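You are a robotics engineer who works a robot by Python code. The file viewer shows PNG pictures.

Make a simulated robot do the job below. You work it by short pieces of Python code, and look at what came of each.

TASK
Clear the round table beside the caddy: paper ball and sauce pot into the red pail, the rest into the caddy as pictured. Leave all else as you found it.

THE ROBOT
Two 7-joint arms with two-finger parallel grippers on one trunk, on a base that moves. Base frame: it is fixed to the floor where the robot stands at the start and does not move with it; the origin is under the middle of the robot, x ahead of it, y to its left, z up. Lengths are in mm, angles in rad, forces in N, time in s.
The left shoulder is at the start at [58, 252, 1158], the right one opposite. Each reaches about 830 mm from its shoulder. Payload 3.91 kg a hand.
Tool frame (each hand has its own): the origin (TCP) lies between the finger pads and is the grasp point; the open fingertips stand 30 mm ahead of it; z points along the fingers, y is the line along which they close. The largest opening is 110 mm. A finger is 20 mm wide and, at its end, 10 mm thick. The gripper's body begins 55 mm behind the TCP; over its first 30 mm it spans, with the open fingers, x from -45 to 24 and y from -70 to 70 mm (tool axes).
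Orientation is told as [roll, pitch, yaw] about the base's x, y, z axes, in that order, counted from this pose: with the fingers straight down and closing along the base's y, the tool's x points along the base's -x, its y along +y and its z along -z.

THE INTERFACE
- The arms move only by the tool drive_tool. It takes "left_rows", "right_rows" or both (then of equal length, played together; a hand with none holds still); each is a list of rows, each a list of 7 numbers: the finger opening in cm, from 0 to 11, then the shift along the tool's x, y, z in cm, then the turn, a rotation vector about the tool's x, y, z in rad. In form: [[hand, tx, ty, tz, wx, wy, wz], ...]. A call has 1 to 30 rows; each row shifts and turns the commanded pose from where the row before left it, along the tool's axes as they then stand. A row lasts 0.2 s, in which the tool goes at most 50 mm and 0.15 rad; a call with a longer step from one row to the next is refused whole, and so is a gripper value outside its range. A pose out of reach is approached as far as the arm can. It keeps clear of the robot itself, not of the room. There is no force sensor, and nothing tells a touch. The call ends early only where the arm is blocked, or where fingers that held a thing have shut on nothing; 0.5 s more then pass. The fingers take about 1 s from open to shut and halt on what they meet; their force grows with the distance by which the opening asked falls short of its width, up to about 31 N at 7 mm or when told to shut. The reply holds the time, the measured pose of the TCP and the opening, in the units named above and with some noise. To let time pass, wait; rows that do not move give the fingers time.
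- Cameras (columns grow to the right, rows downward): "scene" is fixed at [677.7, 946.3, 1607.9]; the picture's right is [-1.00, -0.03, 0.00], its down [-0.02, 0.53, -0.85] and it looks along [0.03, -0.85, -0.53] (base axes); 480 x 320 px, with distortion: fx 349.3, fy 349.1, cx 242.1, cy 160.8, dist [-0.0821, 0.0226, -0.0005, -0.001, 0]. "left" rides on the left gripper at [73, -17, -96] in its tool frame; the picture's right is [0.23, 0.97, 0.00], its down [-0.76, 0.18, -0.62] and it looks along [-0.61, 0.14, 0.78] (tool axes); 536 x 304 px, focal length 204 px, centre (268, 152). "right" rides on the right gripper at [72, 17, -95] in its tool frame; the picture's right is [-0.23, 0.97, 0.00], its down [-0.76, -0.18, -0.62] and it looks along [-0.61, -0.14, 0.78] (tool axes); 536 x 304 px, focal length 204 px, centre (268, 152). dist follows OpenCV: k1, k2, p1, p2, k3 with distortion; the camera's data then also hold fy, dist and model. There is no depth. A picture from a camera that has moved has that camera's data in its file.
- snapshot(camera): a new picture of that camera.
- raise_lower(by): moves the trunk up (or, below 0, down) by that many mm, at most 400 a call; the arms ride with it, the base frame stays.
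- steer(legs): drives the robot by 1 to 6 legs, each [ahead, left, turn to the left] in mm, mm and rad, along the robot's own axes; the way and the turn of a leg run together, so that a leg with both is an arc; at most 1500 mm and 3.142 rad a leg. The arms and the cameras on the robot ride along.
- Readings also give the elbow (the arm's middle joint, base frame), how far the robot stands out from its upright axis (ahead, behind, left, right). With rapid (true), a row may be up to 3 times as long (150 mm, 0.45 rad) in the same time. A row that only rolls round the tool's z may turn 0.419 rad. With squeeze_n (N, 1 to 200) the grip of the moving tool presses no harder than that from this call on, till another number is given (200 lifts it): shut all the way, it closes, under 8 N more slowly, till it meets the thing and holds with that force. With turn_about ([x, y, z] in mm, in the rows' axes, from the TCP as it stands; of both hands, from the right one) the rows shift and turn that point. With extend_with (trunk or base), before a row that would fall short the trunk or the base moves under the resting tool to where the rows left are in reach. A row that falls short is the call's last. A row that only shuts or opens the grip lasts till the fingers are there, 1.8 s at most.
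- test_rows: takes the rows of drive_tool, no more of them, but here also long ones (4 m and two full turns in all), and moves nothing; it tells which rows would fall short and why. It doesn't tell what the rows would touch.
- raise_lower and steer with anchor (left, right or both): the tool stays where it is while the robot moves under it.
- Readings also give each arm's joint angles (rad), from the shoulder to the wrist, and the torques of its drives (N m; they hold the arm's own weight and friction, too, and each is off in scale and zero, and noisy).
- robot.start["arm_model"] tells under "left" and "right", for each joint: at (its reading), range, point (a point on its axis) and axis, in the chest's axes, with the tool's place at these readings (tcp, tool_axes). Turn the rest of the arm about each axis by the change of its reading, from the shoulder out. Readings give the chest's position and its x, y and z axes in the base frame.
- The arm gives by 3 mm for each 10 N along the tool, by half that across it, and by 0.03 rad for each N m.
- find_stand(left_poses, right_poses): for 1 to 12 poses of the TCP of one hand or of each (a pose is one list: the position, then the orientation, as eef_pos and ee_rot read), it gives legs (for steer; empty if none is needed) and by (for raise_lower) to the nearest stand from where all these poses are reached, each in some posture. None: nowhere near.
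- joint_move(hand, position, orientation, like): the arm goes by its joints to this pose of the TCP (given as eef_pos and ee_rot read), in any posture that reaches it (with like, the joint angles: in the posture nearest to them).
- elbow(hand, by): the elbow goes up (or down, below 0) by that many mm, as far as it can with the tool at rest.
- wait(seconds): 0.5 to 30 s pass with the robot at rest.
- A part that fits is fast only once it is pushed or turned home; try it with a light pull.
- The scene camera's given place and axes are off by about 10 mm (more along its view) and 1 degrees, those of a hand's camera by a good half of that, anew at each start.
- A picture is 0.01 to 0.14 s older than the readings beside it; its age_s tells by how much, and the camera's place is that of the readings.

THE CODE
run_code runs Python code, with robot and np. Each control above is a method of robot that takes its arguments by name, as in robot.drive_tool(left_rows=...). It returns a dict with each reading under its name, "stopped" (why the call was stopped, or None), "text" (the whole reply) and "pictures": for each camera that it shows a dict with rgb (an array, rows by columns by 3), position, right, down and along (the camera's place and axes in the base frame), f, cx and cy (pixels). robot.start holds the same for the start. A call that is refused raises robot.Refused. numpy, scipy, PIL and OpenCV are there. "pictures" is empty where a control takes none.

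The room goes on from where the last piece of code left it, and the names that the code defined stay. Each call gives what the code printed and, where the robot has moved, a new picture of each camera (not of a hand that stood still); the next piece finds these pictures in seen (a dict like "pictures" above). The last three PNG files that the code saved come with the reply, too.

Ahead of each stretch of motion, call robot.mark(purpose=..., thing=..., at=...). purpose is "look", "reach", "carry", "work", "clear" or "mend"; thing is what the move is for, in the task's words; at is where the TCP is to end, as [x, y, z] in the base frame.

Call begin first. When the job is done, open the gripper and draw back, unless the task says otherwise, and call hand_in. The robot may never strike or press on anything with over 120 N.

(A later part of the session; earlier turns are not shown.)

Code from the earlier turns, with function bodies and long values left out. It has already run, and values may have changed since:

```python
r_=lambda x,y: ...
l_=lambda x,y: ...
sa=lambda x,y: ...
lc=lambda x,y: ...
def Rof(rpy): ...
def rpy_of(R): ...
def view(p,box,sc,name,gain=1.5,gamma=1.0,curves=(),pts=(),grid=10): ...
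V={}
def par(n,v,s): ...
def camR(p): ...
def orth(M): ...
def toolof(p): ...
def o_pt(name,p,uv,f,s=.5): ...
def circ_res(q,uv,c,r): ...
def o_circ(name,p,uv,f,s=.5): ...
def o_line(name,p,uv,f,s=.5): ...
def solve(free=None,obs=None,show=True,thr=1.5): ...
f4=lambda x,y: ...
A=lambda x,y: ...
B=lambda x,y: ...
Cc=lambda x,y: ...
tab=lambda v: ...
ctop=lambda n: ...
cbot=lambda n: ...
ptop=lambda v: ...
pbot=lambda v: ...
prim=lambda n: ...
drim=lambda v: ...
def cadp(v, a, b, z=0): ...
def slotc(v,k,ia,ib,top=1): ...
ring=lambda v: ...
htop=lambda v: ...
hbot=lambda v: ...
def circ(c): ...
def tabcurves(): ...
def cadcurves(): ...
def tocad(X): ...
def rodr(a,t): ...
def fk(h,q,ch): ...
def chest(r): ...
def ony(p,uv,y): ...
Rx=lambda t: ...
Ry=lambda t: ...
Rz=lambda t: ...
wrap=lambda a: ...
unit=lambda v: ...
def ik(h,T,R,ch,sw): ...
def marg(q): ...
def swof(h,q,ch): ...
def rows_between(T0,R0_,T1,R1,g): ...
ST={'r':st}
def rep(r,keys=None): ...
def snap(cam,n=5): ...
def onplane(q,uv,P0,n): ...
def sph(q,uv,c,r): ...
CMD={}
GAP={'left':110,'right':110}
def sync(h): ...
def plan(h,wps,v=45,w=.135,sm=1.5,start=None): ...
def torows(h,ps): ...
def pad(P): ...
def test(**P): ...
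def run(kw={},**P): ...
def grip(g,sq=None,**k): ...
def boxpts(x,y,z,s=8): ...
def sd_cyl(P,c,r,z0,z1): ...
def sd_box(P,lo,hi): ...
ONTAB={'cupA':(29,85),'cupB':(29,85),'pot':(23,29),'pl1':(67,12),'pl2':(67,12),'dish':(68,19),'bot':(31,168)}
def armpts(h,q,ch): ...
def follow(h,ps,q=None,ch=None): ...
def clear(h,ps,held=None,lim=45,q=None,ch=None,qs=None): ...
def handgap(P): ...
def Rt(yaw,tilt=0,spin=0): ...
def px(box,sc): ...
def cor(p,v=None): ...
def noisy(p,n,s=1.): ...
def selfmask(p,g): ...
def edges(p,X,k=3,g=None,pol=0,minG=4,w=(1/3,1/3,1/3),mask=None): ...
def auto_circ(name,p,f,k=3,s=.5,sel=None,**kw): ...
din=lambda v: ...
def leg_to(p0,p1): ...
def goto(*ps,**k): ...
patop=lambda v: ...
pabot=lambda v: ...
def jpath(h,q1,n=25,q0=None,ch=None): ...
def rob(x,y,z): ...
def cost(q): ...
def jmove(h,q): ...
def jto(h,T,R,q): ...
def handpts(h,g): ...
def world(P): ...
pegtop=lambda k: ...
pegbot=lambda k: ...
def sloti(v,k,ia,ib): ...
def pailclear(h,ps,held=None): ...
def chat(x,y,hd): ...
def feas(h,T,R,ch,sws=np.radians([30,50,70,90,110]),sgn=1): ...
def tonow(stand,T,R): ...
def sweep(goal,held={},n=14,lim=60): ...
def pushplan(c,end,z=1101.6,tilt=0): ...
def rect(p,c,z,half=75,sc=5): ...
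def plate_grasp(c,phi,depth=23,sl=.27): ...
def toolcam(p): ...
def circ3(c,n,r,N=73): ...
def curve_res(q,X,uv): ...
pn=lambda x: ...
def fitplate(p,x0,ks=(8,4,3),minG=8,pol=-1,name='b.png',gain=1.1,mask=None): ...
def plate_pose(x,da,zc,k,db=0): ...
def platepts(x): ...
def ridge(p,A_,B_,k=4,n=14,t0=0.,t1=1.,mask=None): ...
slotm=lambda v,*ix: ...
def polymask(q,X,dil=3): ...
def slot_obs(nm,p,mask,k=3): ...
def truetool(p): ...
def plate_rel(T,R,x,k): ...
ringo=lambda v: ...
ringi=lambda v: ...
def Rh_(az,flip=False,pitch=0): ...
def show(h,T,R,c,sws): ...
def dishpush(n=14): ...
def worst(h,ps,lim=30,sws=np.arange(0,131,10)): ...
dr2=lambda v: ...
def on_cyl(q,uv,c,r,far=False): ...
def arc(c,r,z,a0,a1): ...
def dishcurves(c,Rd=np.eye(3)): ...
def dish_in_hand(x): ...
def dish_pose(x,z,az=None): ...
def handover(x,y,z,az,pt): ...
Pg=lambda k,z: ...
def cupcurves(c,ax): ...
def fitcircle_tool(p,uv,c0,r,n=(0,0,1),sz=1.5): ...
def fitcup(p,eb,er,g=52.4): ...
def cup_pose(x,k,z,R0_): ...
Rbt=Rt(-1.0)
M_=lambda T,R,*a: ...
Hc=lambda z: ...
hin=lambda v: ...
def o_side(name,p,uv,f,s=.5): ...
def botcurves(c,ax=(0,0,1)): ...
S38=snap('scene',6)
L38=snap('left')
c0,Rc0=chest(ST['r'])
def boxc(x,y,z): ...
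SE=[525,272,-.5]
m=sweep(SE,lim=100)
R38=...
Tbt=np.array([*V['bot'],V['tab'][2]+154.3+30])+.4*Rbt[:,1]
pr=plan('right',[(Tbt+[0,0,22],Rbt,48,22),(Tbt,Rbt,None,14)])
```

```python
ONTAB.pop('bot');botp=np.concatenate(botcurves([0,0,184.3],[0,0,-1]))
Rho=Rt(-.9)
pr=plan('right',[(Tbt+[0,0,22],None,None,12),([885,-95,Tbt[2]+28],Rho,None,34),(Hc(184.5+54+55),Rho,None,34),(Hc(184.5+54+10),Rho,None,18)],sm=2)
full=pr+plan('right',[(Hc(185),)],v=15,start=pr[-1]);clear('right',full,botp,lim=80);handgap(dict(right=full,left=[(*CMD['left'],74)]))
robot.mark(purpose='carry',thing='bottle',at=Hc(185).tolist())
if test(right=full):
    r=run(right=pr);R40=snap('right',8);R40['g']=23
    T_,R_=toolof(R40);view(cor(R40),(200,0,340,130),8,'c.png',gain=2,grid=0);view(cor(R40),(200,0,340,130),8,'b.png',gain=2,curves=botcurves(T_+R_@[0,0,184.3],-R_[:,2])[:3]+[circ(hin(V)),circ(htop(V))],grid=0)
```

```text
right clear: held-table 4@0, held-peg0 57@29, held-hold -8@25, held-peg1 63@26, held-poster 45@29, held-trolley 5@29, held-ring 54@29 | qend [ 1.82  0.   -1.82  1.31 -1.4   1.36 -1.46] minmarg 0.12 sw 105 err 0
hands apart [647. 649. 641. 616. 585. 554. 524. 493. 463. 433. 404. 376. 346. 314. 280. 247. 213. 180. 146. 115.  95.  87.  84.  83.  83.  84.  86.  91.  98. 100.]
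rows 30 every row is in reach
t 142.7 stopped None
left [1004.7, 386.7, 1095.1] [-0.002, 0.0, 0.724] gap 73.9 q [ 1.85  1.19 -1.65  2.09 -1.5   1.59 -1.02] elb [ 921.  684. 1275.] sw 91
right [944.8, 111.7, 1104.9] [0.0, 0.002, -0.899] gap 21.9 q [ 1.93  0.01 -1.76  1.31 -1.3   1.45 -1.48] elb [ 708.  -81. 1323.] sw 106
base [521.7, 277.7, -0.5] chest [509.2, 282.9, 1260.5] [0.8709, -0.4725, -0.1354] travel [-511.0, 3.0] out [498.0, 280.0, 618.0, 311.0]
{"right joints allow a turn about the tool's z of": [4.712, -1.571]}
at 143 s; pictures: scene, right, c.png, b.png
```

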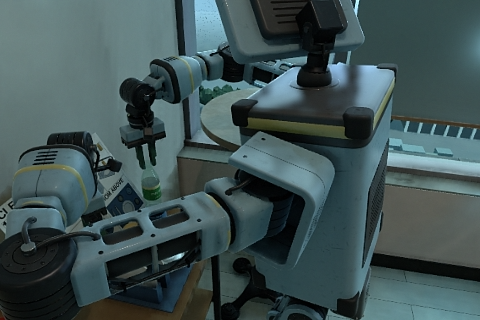

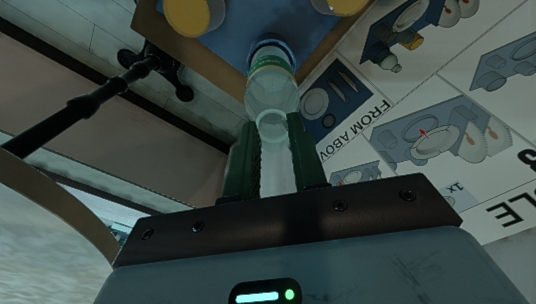

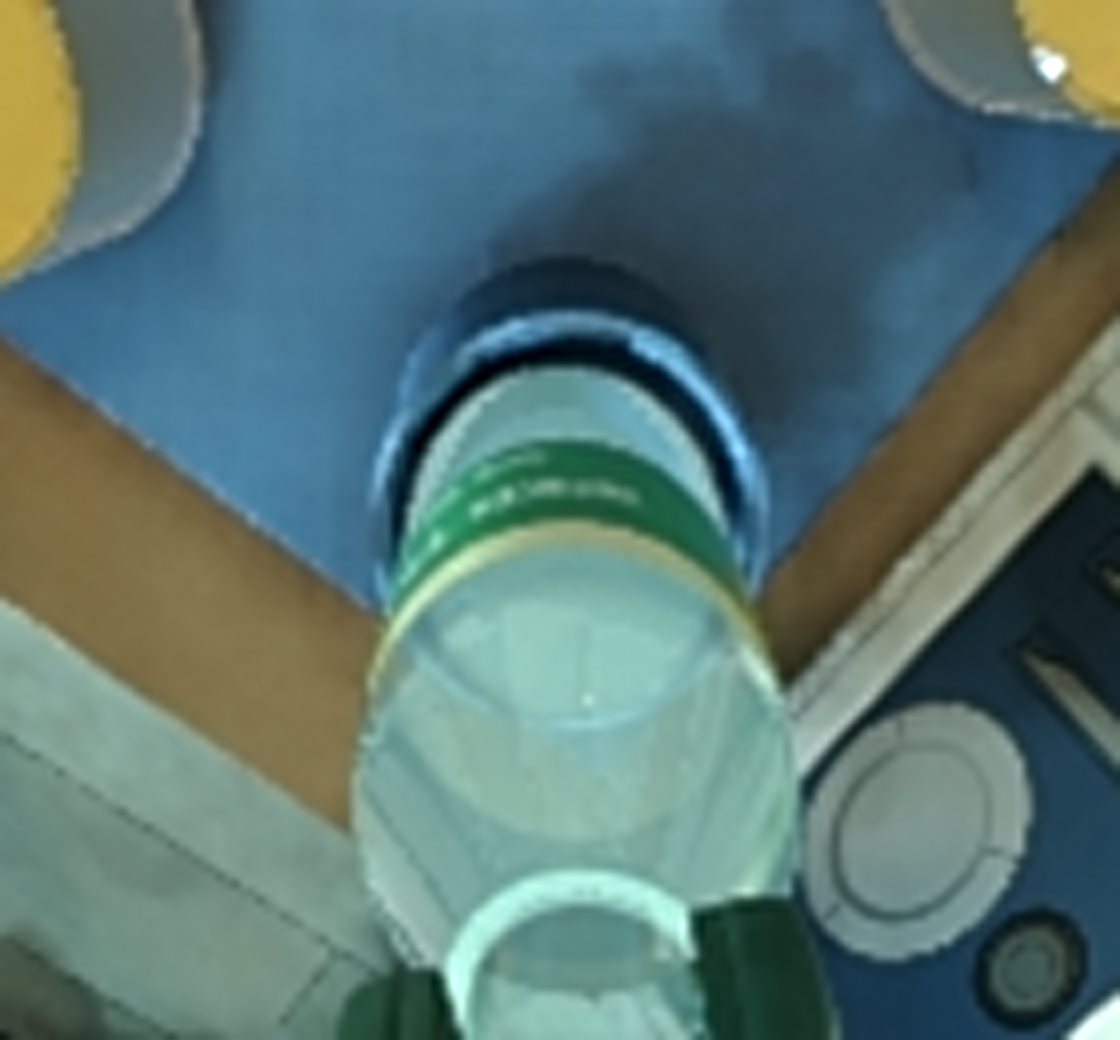

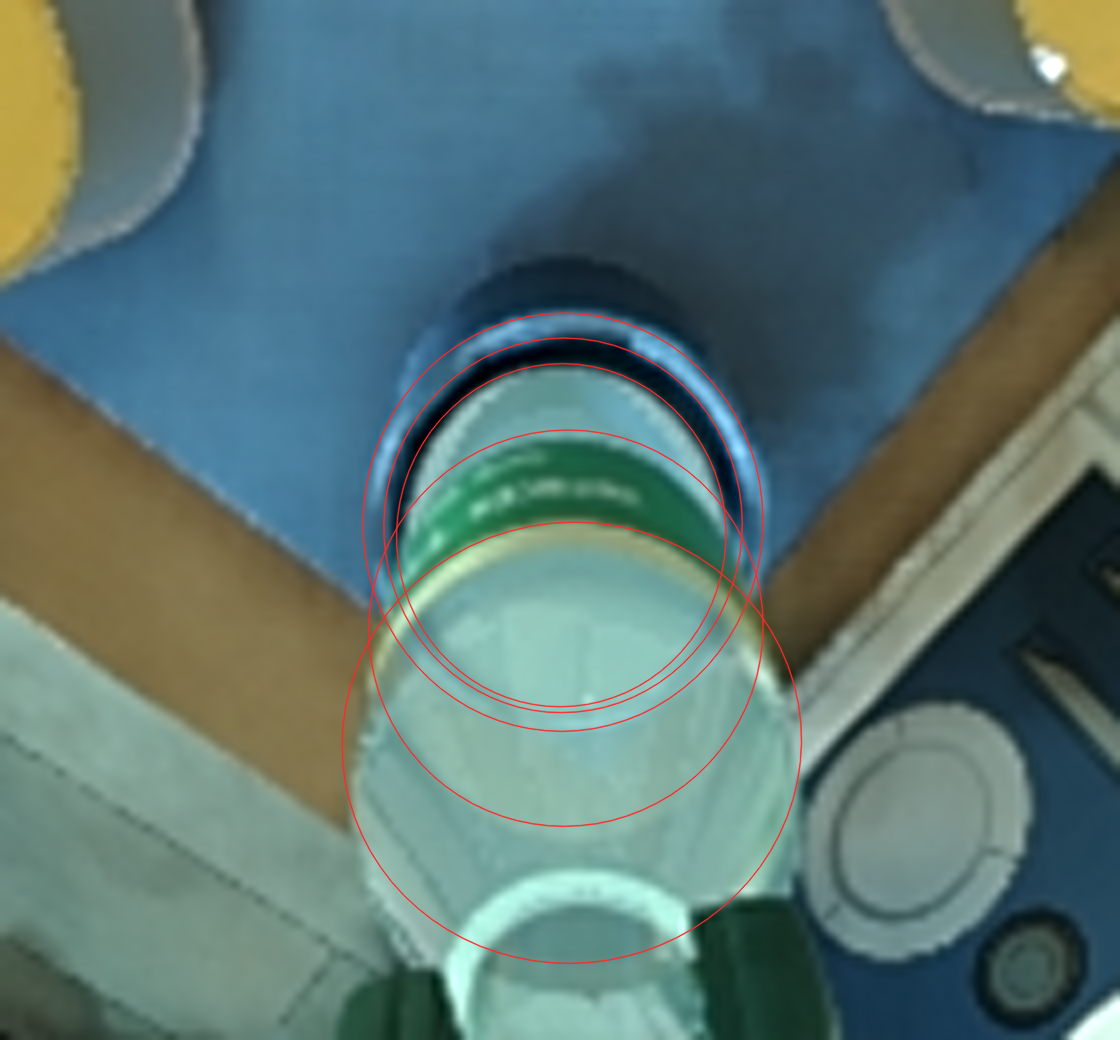

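```python
robot.mark(purpose='carry',thing='bottle',at=[float(v) for v in Hc(184.5)])
pr=plan('right',[(Hc(230),None,None,10),(Hc(198),None,None,18),(Hc(184.5),None,None,9)])
if test(right=pr):
    r=run(right=pr)
    print(r['bad'], r['text'])
print(Hc(184.5))
```

```text
rows 7 every row is in reach
t 144.4 stopped None
left [1004.7, 386.7, 1095.2] [-0.002, 0.0, 0.724] gap 73.9 q [ 1.85  1.19 -1.65  2.09 -1.5   1.59 -1.02] elb [ 921.  684. 1275.] sw 91
right [944.9, 112.1, 1040.2] [0.0, 0.002, -0.899] gap 21.9 q [ 1.83  0.   -1.83  1.32 -1.38  1.36 -1.46] elb [ 712.  -79. 1289.] sw 106
base [521.7, 277.7, -0.5] chest [509.2, 282.9, 1260.5] [0.8709, -0.4725, -0.1353] travel [-511.0, 3.0] out [499.0, 280.0, 618.0, 312.0]
{"right joints allow a turn about the tool's z of": [4.712, -1.396]}
False time: 144.4
left_eef_pos: [1004.7, 386.7, 1095.2]
left_ee_rot: [-0.002, 0.0, 0.724]
left_finger_gap: 73.9
left_joint angles: [1.847, 1.187, -1.648, 2.087, -1.499, 1.588, -1.023]
left_joint torques: [11.25, -1.58, 8.31, -0.79, 0.08, 0.06, -0.29]
left_elbow: [921.0, 683.7, 1274.6]
right_eef_pos: [944.9, 112.1, 1040.2]
right_ee_rot: [0.0, 0.002, -0.899]
right_finger_gap: 21.9
right_joint angles: [1.827, 0.0, -1.826, 1.316, -1.384, 1.358, -1.463]
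right_joint torques: [19.48, 1.22, 7.85, -1.13, -0.09, -0.08, 0.21]
right_elbow: [711.8, -78.6, 1289.4]
right joints allow a turn about the tool's z of: [4.712, -1.396]
trunk travel left (down, up): [-511.0, 3.0]
robot x, y, heading: [521.7, 277.7, -0.5]
stands out: [499.0, 280.0, 618.0, 312.0]
chest position: [509.2, 282.9, 1260.5]
chest axes: [[0.8709, -0.4725, -0.1353], [0.4769, 0.8789, 0.0], [0.1189, -0.0645, 0.9908]]
[ 946.71  110.67 1038.91]
at 144 s; pictures: scene, right
```

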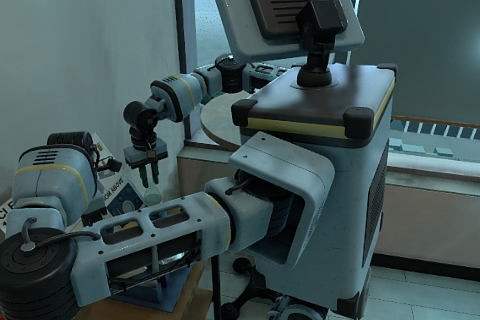

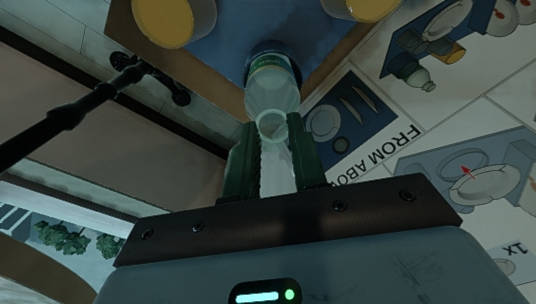

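```python
from PIL import Image
p=seen['right']
im=Image.fromarray(p['rgb']).crop((190,0,360,170)).resize((1020,1020),Image.BICUBIC)
a=np.clip((np.asarray(im)/255.)**0.6*255,0,255).astype(np.uint8)
Image.fromarray(a).save('a.png')
import inspect
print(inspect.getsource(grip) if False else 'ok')
print(CMD['right'], GAP)
```

```text
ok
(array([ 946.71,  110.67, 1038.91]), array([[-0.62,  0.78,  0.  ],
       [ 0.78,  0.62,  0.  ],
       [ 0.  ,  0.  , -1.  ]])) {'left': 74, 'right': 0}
at 144 s; pictures: a.png
```

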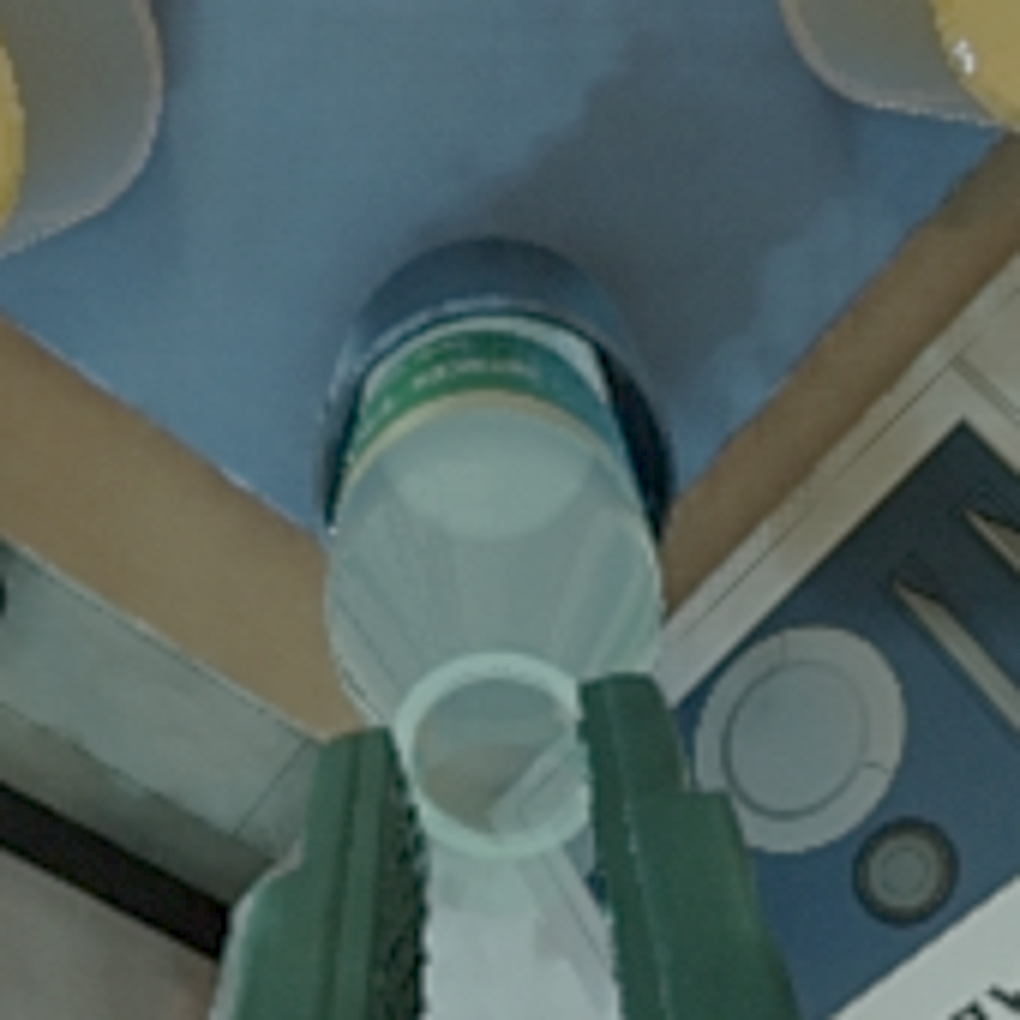

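```python
T0=CMD['right'][0].copy()
T1=T0+np.array([0,0,50.]); T2=T0+np.array([-30,5,105.])
robot.mark(purpose='clear',thing='bottle',at=[float(v) for v in T2])
r=grip(dict(right=60))
pr=plan('right',[(T1,None,60,20),(T2,None,60,28)])
if test(right=pr):
    r=run(right=pr)
    print(r['bad'])
```

```text
t 145.2 stopped None
left [1004.7, 386.7, 1095.1] [-0.002, 0.0, 0.724] gap 73.9 q [ 1.85  1.19 -1.65  2.09 -1.5   1.59 -1.02] elb [ 921.  684. 1275.] sw 91
right [945.0, 112.1, 1040.1] [0.0, 0.002, -0.899] gap 59.7 q [ 1.83  0.   -1.83  1.32 -1.38  1.36 -1.46] elb [ 712.  -79. 1289.] sw 106
base [521.7, 277.7, -0.5] chest [509.2, 282.9, 1260.5] [0.8709, -0.4725, -0.1353] travel [-511.0, 3.0] out [499.0, 280.0, 618.0, 312.0]
{"right joints allow a turn about the tool's z of": [4.712, -1.396]}
rows 7 every row is in reach
t 147.0 stopped None
left [1004.7, 386.7, 1095.0] [-0.002, 0.0, 0.724] gap 73.9 q [ 1.85  1.19 -1.65  2.09 -1.5   1.59 -1.02] elb [ 919.  684. 1279.] sw 91
right [912.7, 117.2, 1145.8] [0.0, -0.001, -0.896] gap 59.7 q [ 2.01  0.07 -1.72  1.46 -1.25  1.48 -1.39] elb [ 690.  -96. 1352.] sw 107
base [521.7, 277.7, -0.5] chest [509.2, 282.9, 1260.4] [0.8708, -0.4725, -0.1356] travel [-511.0, 3.0] out [468.0, 280.0, 618.0, 316.0]
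{"right joints allow a turn about the tool's z of": [4.712, -1.571]}
False
at 147 s; pictures: scene, right
```

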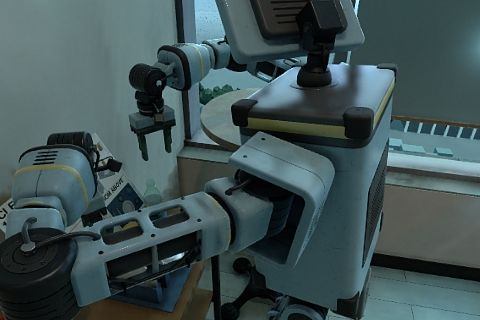

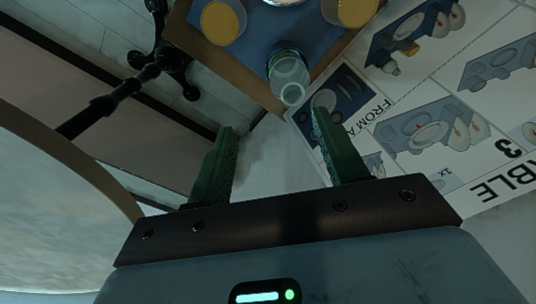

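```python
def big(cam,fn,s=3,g=0.65):
    p=robot.snapshot(camera=cam)['pictures'][cam]
    im=Image.fromarray(p['rgb']); im=im.resize((im.width*s,im.height*s),Image.BICUBIC)
    Image.fromarray(np.clip((np.asarray(im)/255.)**g*255,0,255).astype(np.uint8)).save(fn)
    return p
FL=big('left','a.png');FR=big('right','b.png');FS=big('scene','c.png')
```

```text
at 147 s; pictures: a.png, b.png, c.png
```

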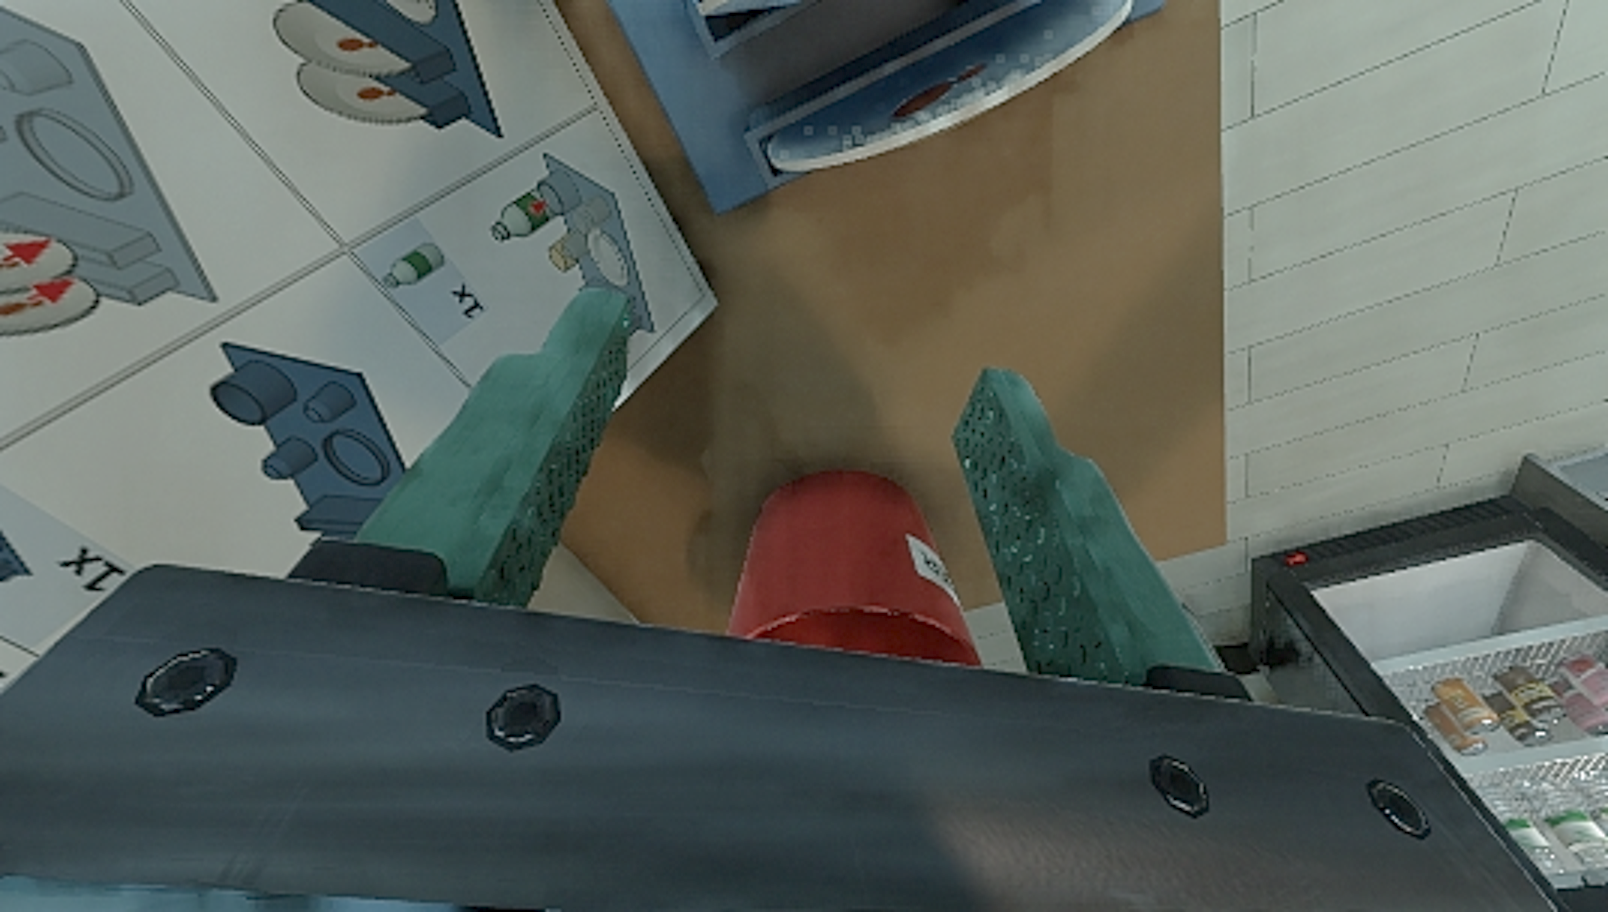

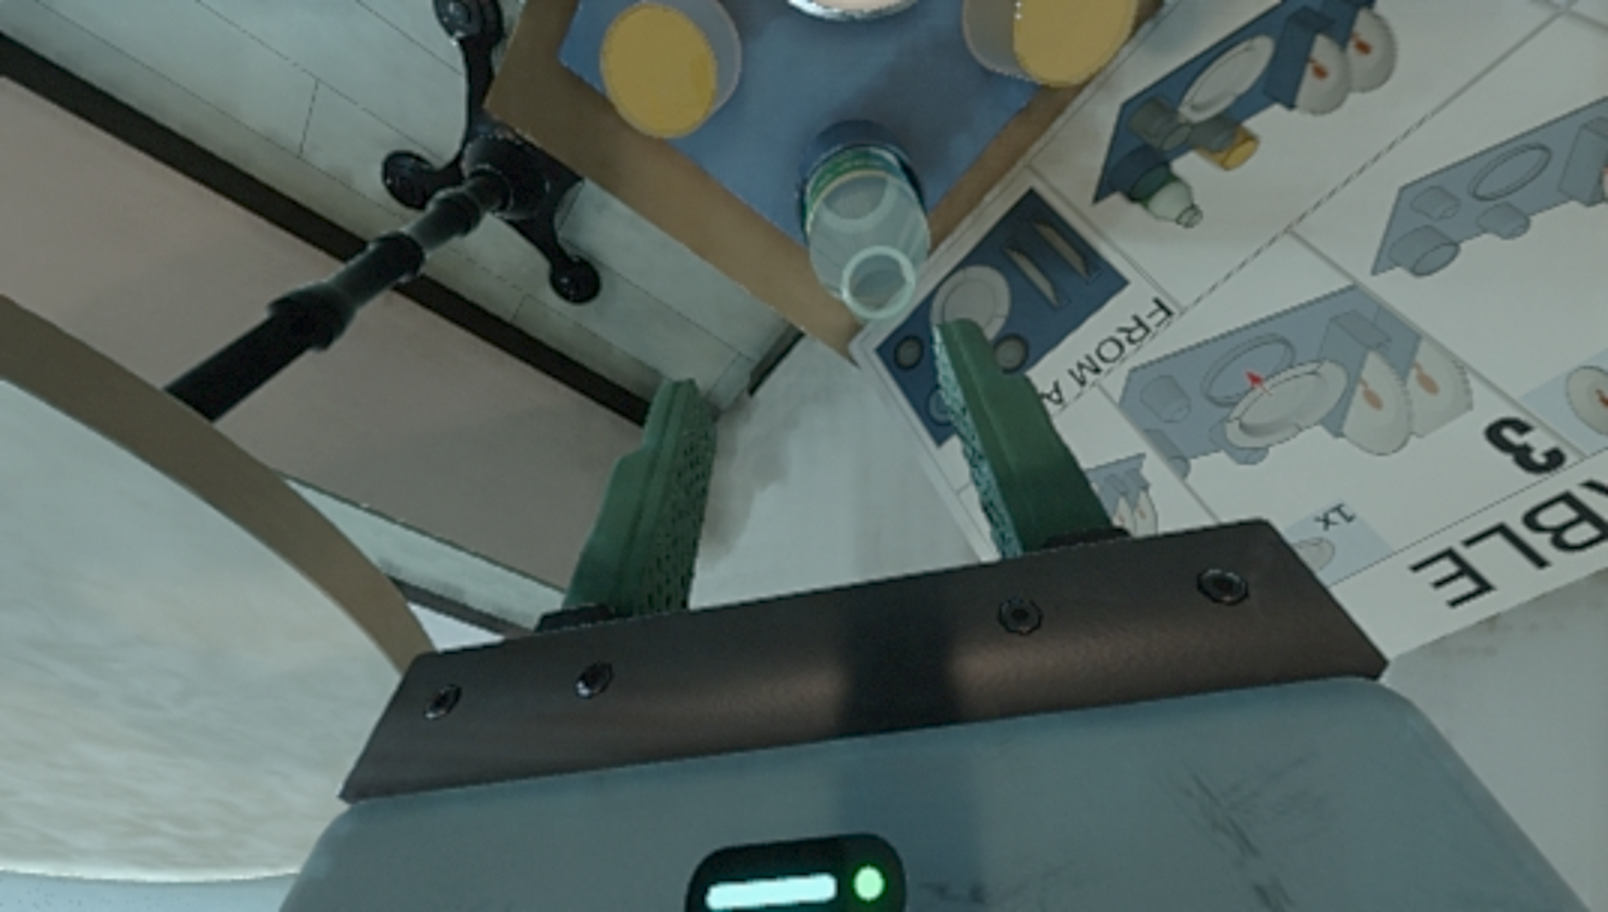

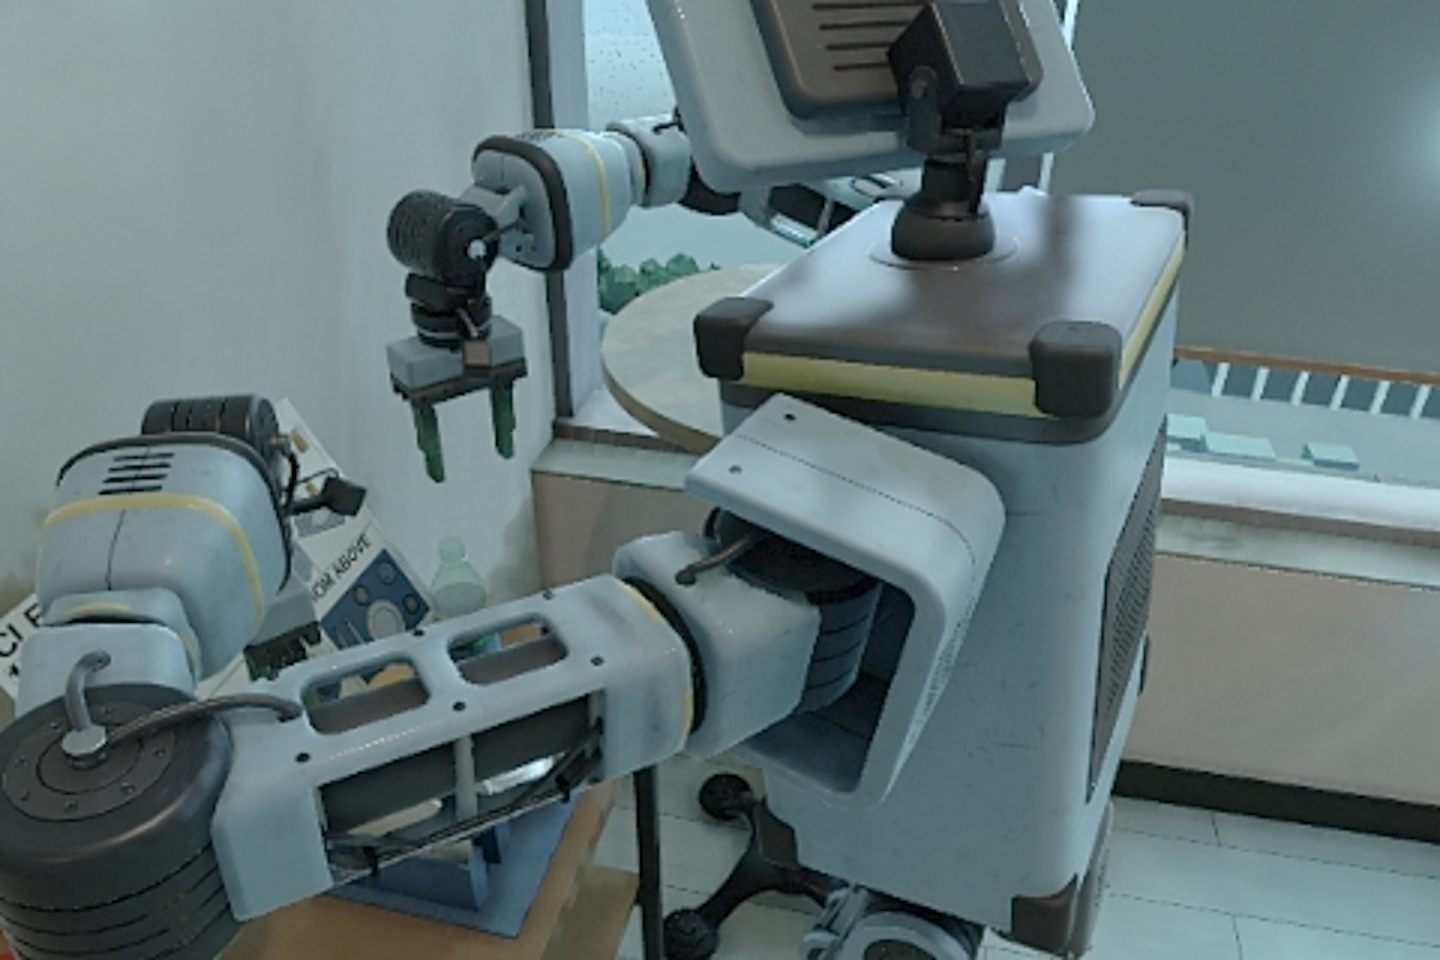

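```python
import dis
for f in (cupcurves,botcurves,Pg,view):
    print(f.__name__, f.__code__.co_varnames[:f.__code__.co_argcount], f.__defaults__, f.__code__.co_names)
cs=cupcurves(np.zeros(3),np.array([0,0,1.]))
for c in cs:
    c0=np.asarray(c[0] if isinstance(c,tuple) else c)
    print(c0.shape, c0.mean(0), np.linalg.norm(c0[0,:2]))
cs=botcurves(np.zeros(3),np.array([0,0,1.]))
for c in cs:
    c0=np.asarray(c[0] if isinstance(c,tuple) else c)
    print(c0.shape, c0.mean(0), np.linalg.norm(c0[0,:2]))
dis.dis(Pg)
```

```text
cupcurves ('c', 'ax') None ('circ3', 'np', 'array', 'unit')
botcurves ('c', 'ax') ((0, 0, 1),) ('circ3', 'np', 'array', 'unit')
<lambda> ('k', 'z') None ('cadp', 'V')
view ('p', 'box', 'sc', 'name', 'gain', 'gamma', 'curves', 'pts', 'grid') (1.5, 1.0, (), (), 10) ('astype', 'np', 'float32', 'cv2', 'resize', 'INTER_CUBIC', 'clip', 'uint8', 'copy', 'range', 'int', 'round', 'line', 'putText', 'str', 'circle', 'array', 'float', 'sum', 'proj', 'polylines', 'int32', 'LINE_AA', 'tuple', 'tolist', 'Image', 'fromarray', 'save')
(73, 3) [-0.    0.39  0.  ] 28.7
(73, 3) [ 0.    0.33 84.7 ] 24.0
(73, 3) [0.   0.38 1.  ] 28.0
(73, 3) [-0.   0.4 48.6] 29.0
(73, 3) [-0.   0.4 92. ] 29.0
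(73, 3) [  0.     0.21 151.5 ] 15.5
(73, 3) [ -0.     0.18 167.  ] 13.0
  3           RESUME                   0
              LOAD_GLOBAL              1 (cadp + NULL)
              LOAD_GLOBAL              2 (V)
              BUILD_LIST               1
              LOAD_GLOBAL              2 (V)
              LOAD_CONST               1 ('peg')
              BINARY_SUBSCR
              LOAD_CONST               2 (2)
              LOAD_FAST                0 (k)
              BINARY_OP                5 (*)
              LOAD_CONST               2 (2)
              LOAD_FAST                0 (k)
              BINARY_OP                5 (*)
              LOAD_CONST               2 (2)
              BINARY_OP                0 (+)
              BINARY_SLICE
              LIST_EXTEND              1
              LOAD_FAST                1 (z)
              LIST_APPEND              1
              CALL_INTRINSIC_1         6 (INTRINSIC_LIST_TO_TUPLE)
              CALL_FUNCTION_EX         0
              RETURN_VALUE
at 147 s; pictures: none, as the robot has not moved
```

```python
up=np.array([0,0,1.])
cv=cupcurves(Pg(0,0),up)+cupcurves(Pg(1,0),up)+botcurves(Hc(0),up)
view(cor(FR),(180,0,400,120),6,'a.png',gain=1.8,curves=cv,grid=0)
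```

```text
Traceback (most recent call last):
  File "code90", line 3, in <module>
    view(cor(FR),(180,0,400,120),6,'a.png',gain=1.8,curves=cv,grid=0)
         ~~~^^^^
  File "code16", line 5, in cor
    d=v[p['cam']]+(v[p['n']] if 'n' in p else 0); R=p['R0']; q=dict(p); q['position']=p['position']+R@d[:3]
        ~^^^^^^^
KeyError: 'cam'
at 147 s; pictures: none, as the robot has not moved
```

```python
R41=snap('right',4)
view(cor(R41),(180,0,400,120),6,'a.png',gain=1.8,curves=cv,grid=0)
```

```text
at 147 s; pictures: a.png
```

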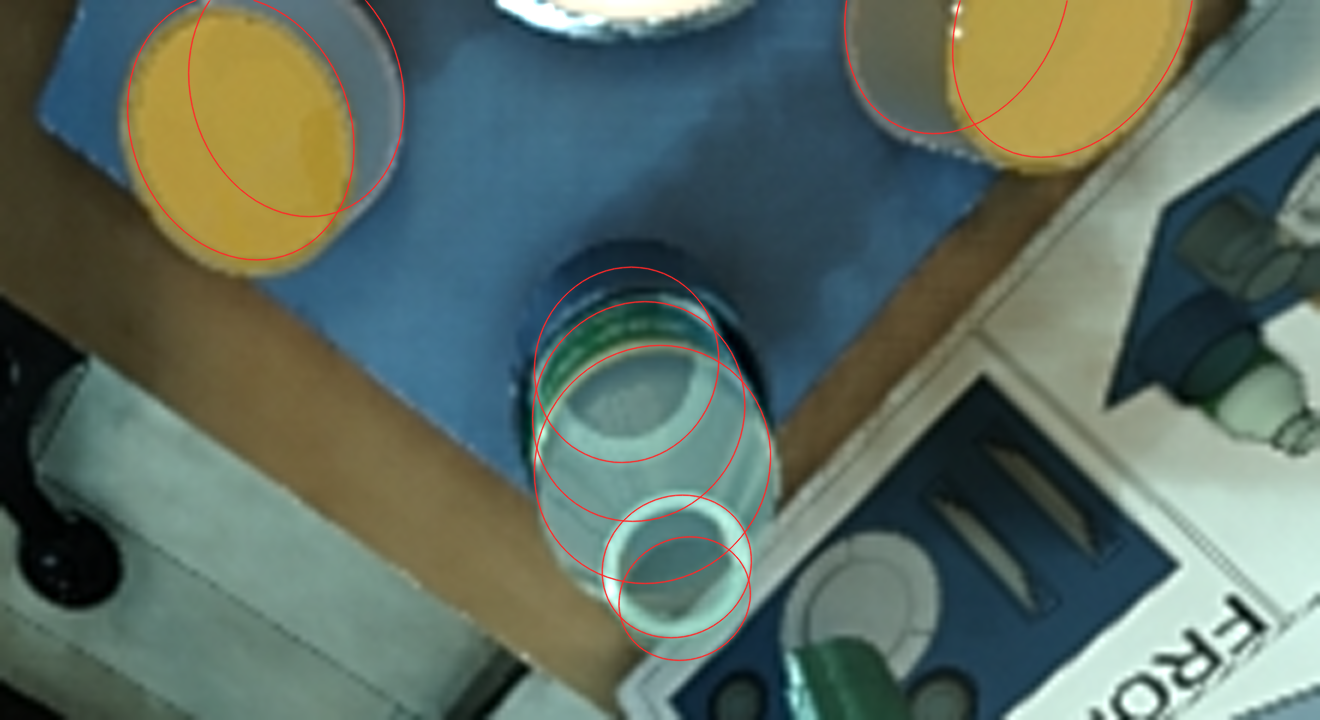

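```python
print({k:(np.round(v,1) if not isinstance(v,dict) else '..') for k,v in V.items() if not (k[0] in 'LRS' and k[1:].isdigit())})
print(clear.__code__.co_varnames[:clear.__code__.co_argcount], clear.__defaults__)
try:
    print(clear('left',plan('left',[(CMD['left'][0]+np.array([0,0,1.]),None,None,10)]),None))
except Exception as e: print(e)
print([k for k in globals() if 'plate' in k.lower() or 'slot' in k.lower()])
```

```text
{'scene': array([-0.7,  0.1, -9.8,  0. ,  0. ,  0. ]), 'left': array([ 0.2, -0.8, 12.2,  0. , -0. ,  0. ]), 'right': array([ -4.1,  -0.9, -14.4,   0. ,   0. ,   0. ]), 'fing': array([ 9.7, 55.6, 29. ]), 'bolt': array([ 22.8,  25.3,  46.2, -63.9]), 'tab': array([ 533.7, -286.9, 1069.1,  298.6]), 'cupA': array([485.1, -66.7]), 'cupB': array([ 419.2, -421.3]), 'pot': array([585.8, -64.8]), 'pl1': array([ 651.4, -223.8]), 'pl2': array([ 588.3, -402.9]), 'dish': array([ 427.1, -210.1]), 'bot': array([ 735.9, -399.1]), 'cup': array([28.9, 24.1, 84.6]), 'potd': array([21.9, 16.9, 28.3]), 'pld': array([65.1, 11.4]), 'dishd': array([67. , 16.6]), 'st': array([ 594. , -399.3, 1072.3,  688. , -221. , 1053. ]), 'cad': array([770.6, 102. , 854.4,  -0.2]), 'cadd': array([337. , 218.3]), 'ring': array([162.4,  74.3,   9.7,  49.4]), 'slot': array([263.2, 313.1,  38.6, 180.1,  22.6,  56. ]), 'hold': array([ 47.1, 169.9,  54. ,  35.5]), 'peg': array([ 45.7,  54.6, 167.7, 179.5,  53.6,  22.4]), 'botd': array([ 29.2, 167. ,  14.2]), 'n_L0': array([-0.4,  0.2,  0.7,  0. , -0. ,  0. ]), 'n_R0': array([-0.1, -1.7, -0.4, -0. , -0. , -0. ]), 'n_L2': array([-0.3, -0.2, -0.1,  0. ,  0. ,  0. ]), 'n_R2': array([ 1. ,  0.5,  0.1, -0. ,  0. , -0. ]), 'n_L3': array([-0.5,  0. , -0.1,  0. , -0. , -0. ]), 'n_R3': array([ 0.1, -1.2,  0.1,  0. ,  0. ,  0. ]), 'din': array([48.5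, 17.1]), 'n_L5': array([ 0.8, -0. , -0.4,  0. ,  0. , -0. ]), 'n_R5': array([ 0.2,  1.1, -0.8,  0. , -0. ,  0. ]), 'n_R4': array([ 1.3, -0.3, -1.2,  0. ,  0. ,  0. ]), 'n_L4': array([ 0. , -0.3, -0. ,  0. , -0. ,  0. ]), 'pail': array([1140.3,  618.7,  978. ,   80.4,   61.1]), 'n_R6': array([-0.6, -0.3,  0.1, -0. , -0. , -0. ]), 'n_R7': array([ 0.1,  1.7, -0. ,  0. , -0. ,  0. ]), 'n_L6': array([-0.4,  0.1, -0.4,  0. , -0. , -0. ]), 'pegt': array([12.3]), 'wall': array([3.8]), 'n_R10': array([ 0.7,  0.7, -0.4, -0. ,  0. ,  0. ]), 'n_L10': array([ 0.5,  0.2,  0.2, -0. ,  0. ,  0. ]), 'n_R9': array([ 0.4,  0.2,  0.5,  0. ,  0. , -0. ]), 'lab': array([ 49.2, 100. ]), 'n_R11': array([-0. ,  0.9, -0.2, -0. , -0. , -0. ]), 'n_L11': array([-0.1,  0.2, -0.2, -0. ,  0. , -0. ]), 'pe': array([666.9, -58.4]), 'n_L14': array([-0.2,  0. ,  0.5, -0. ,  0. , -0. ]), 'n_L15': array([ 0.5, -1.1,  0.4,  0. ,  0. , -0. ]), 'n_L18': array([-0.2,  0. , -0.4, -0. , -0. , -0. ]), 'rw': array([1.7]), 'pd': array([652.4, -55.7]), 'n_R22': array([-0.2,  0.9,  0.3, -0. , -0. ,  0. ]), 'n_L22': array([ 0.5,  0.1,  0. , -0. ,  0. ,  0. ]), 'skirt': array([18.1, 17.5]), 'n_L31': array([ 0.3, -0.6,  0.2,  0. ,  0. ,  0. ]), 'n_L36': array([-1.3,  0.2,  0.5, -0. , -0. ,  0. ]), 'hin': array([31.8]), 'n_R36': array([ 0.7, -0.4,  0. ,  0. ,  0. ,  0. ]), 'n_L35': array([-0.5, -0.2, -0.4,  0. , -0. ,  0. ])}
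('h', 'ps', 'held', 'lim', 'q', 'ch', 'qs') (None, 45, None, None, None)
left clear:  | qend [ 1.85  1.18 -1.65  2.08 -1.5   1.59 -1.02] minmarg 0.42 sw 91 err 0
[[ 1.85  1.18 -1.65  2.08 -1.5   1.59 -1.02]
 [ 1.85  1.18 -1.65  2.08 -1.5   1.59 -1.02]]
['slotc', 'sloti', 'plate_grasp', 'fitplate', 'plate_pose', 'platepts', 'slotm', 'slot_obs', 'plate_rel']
at 147 s; pictures: none, as the robot has not moved
```

Request:
hand_in()

```text
Handed in.
```

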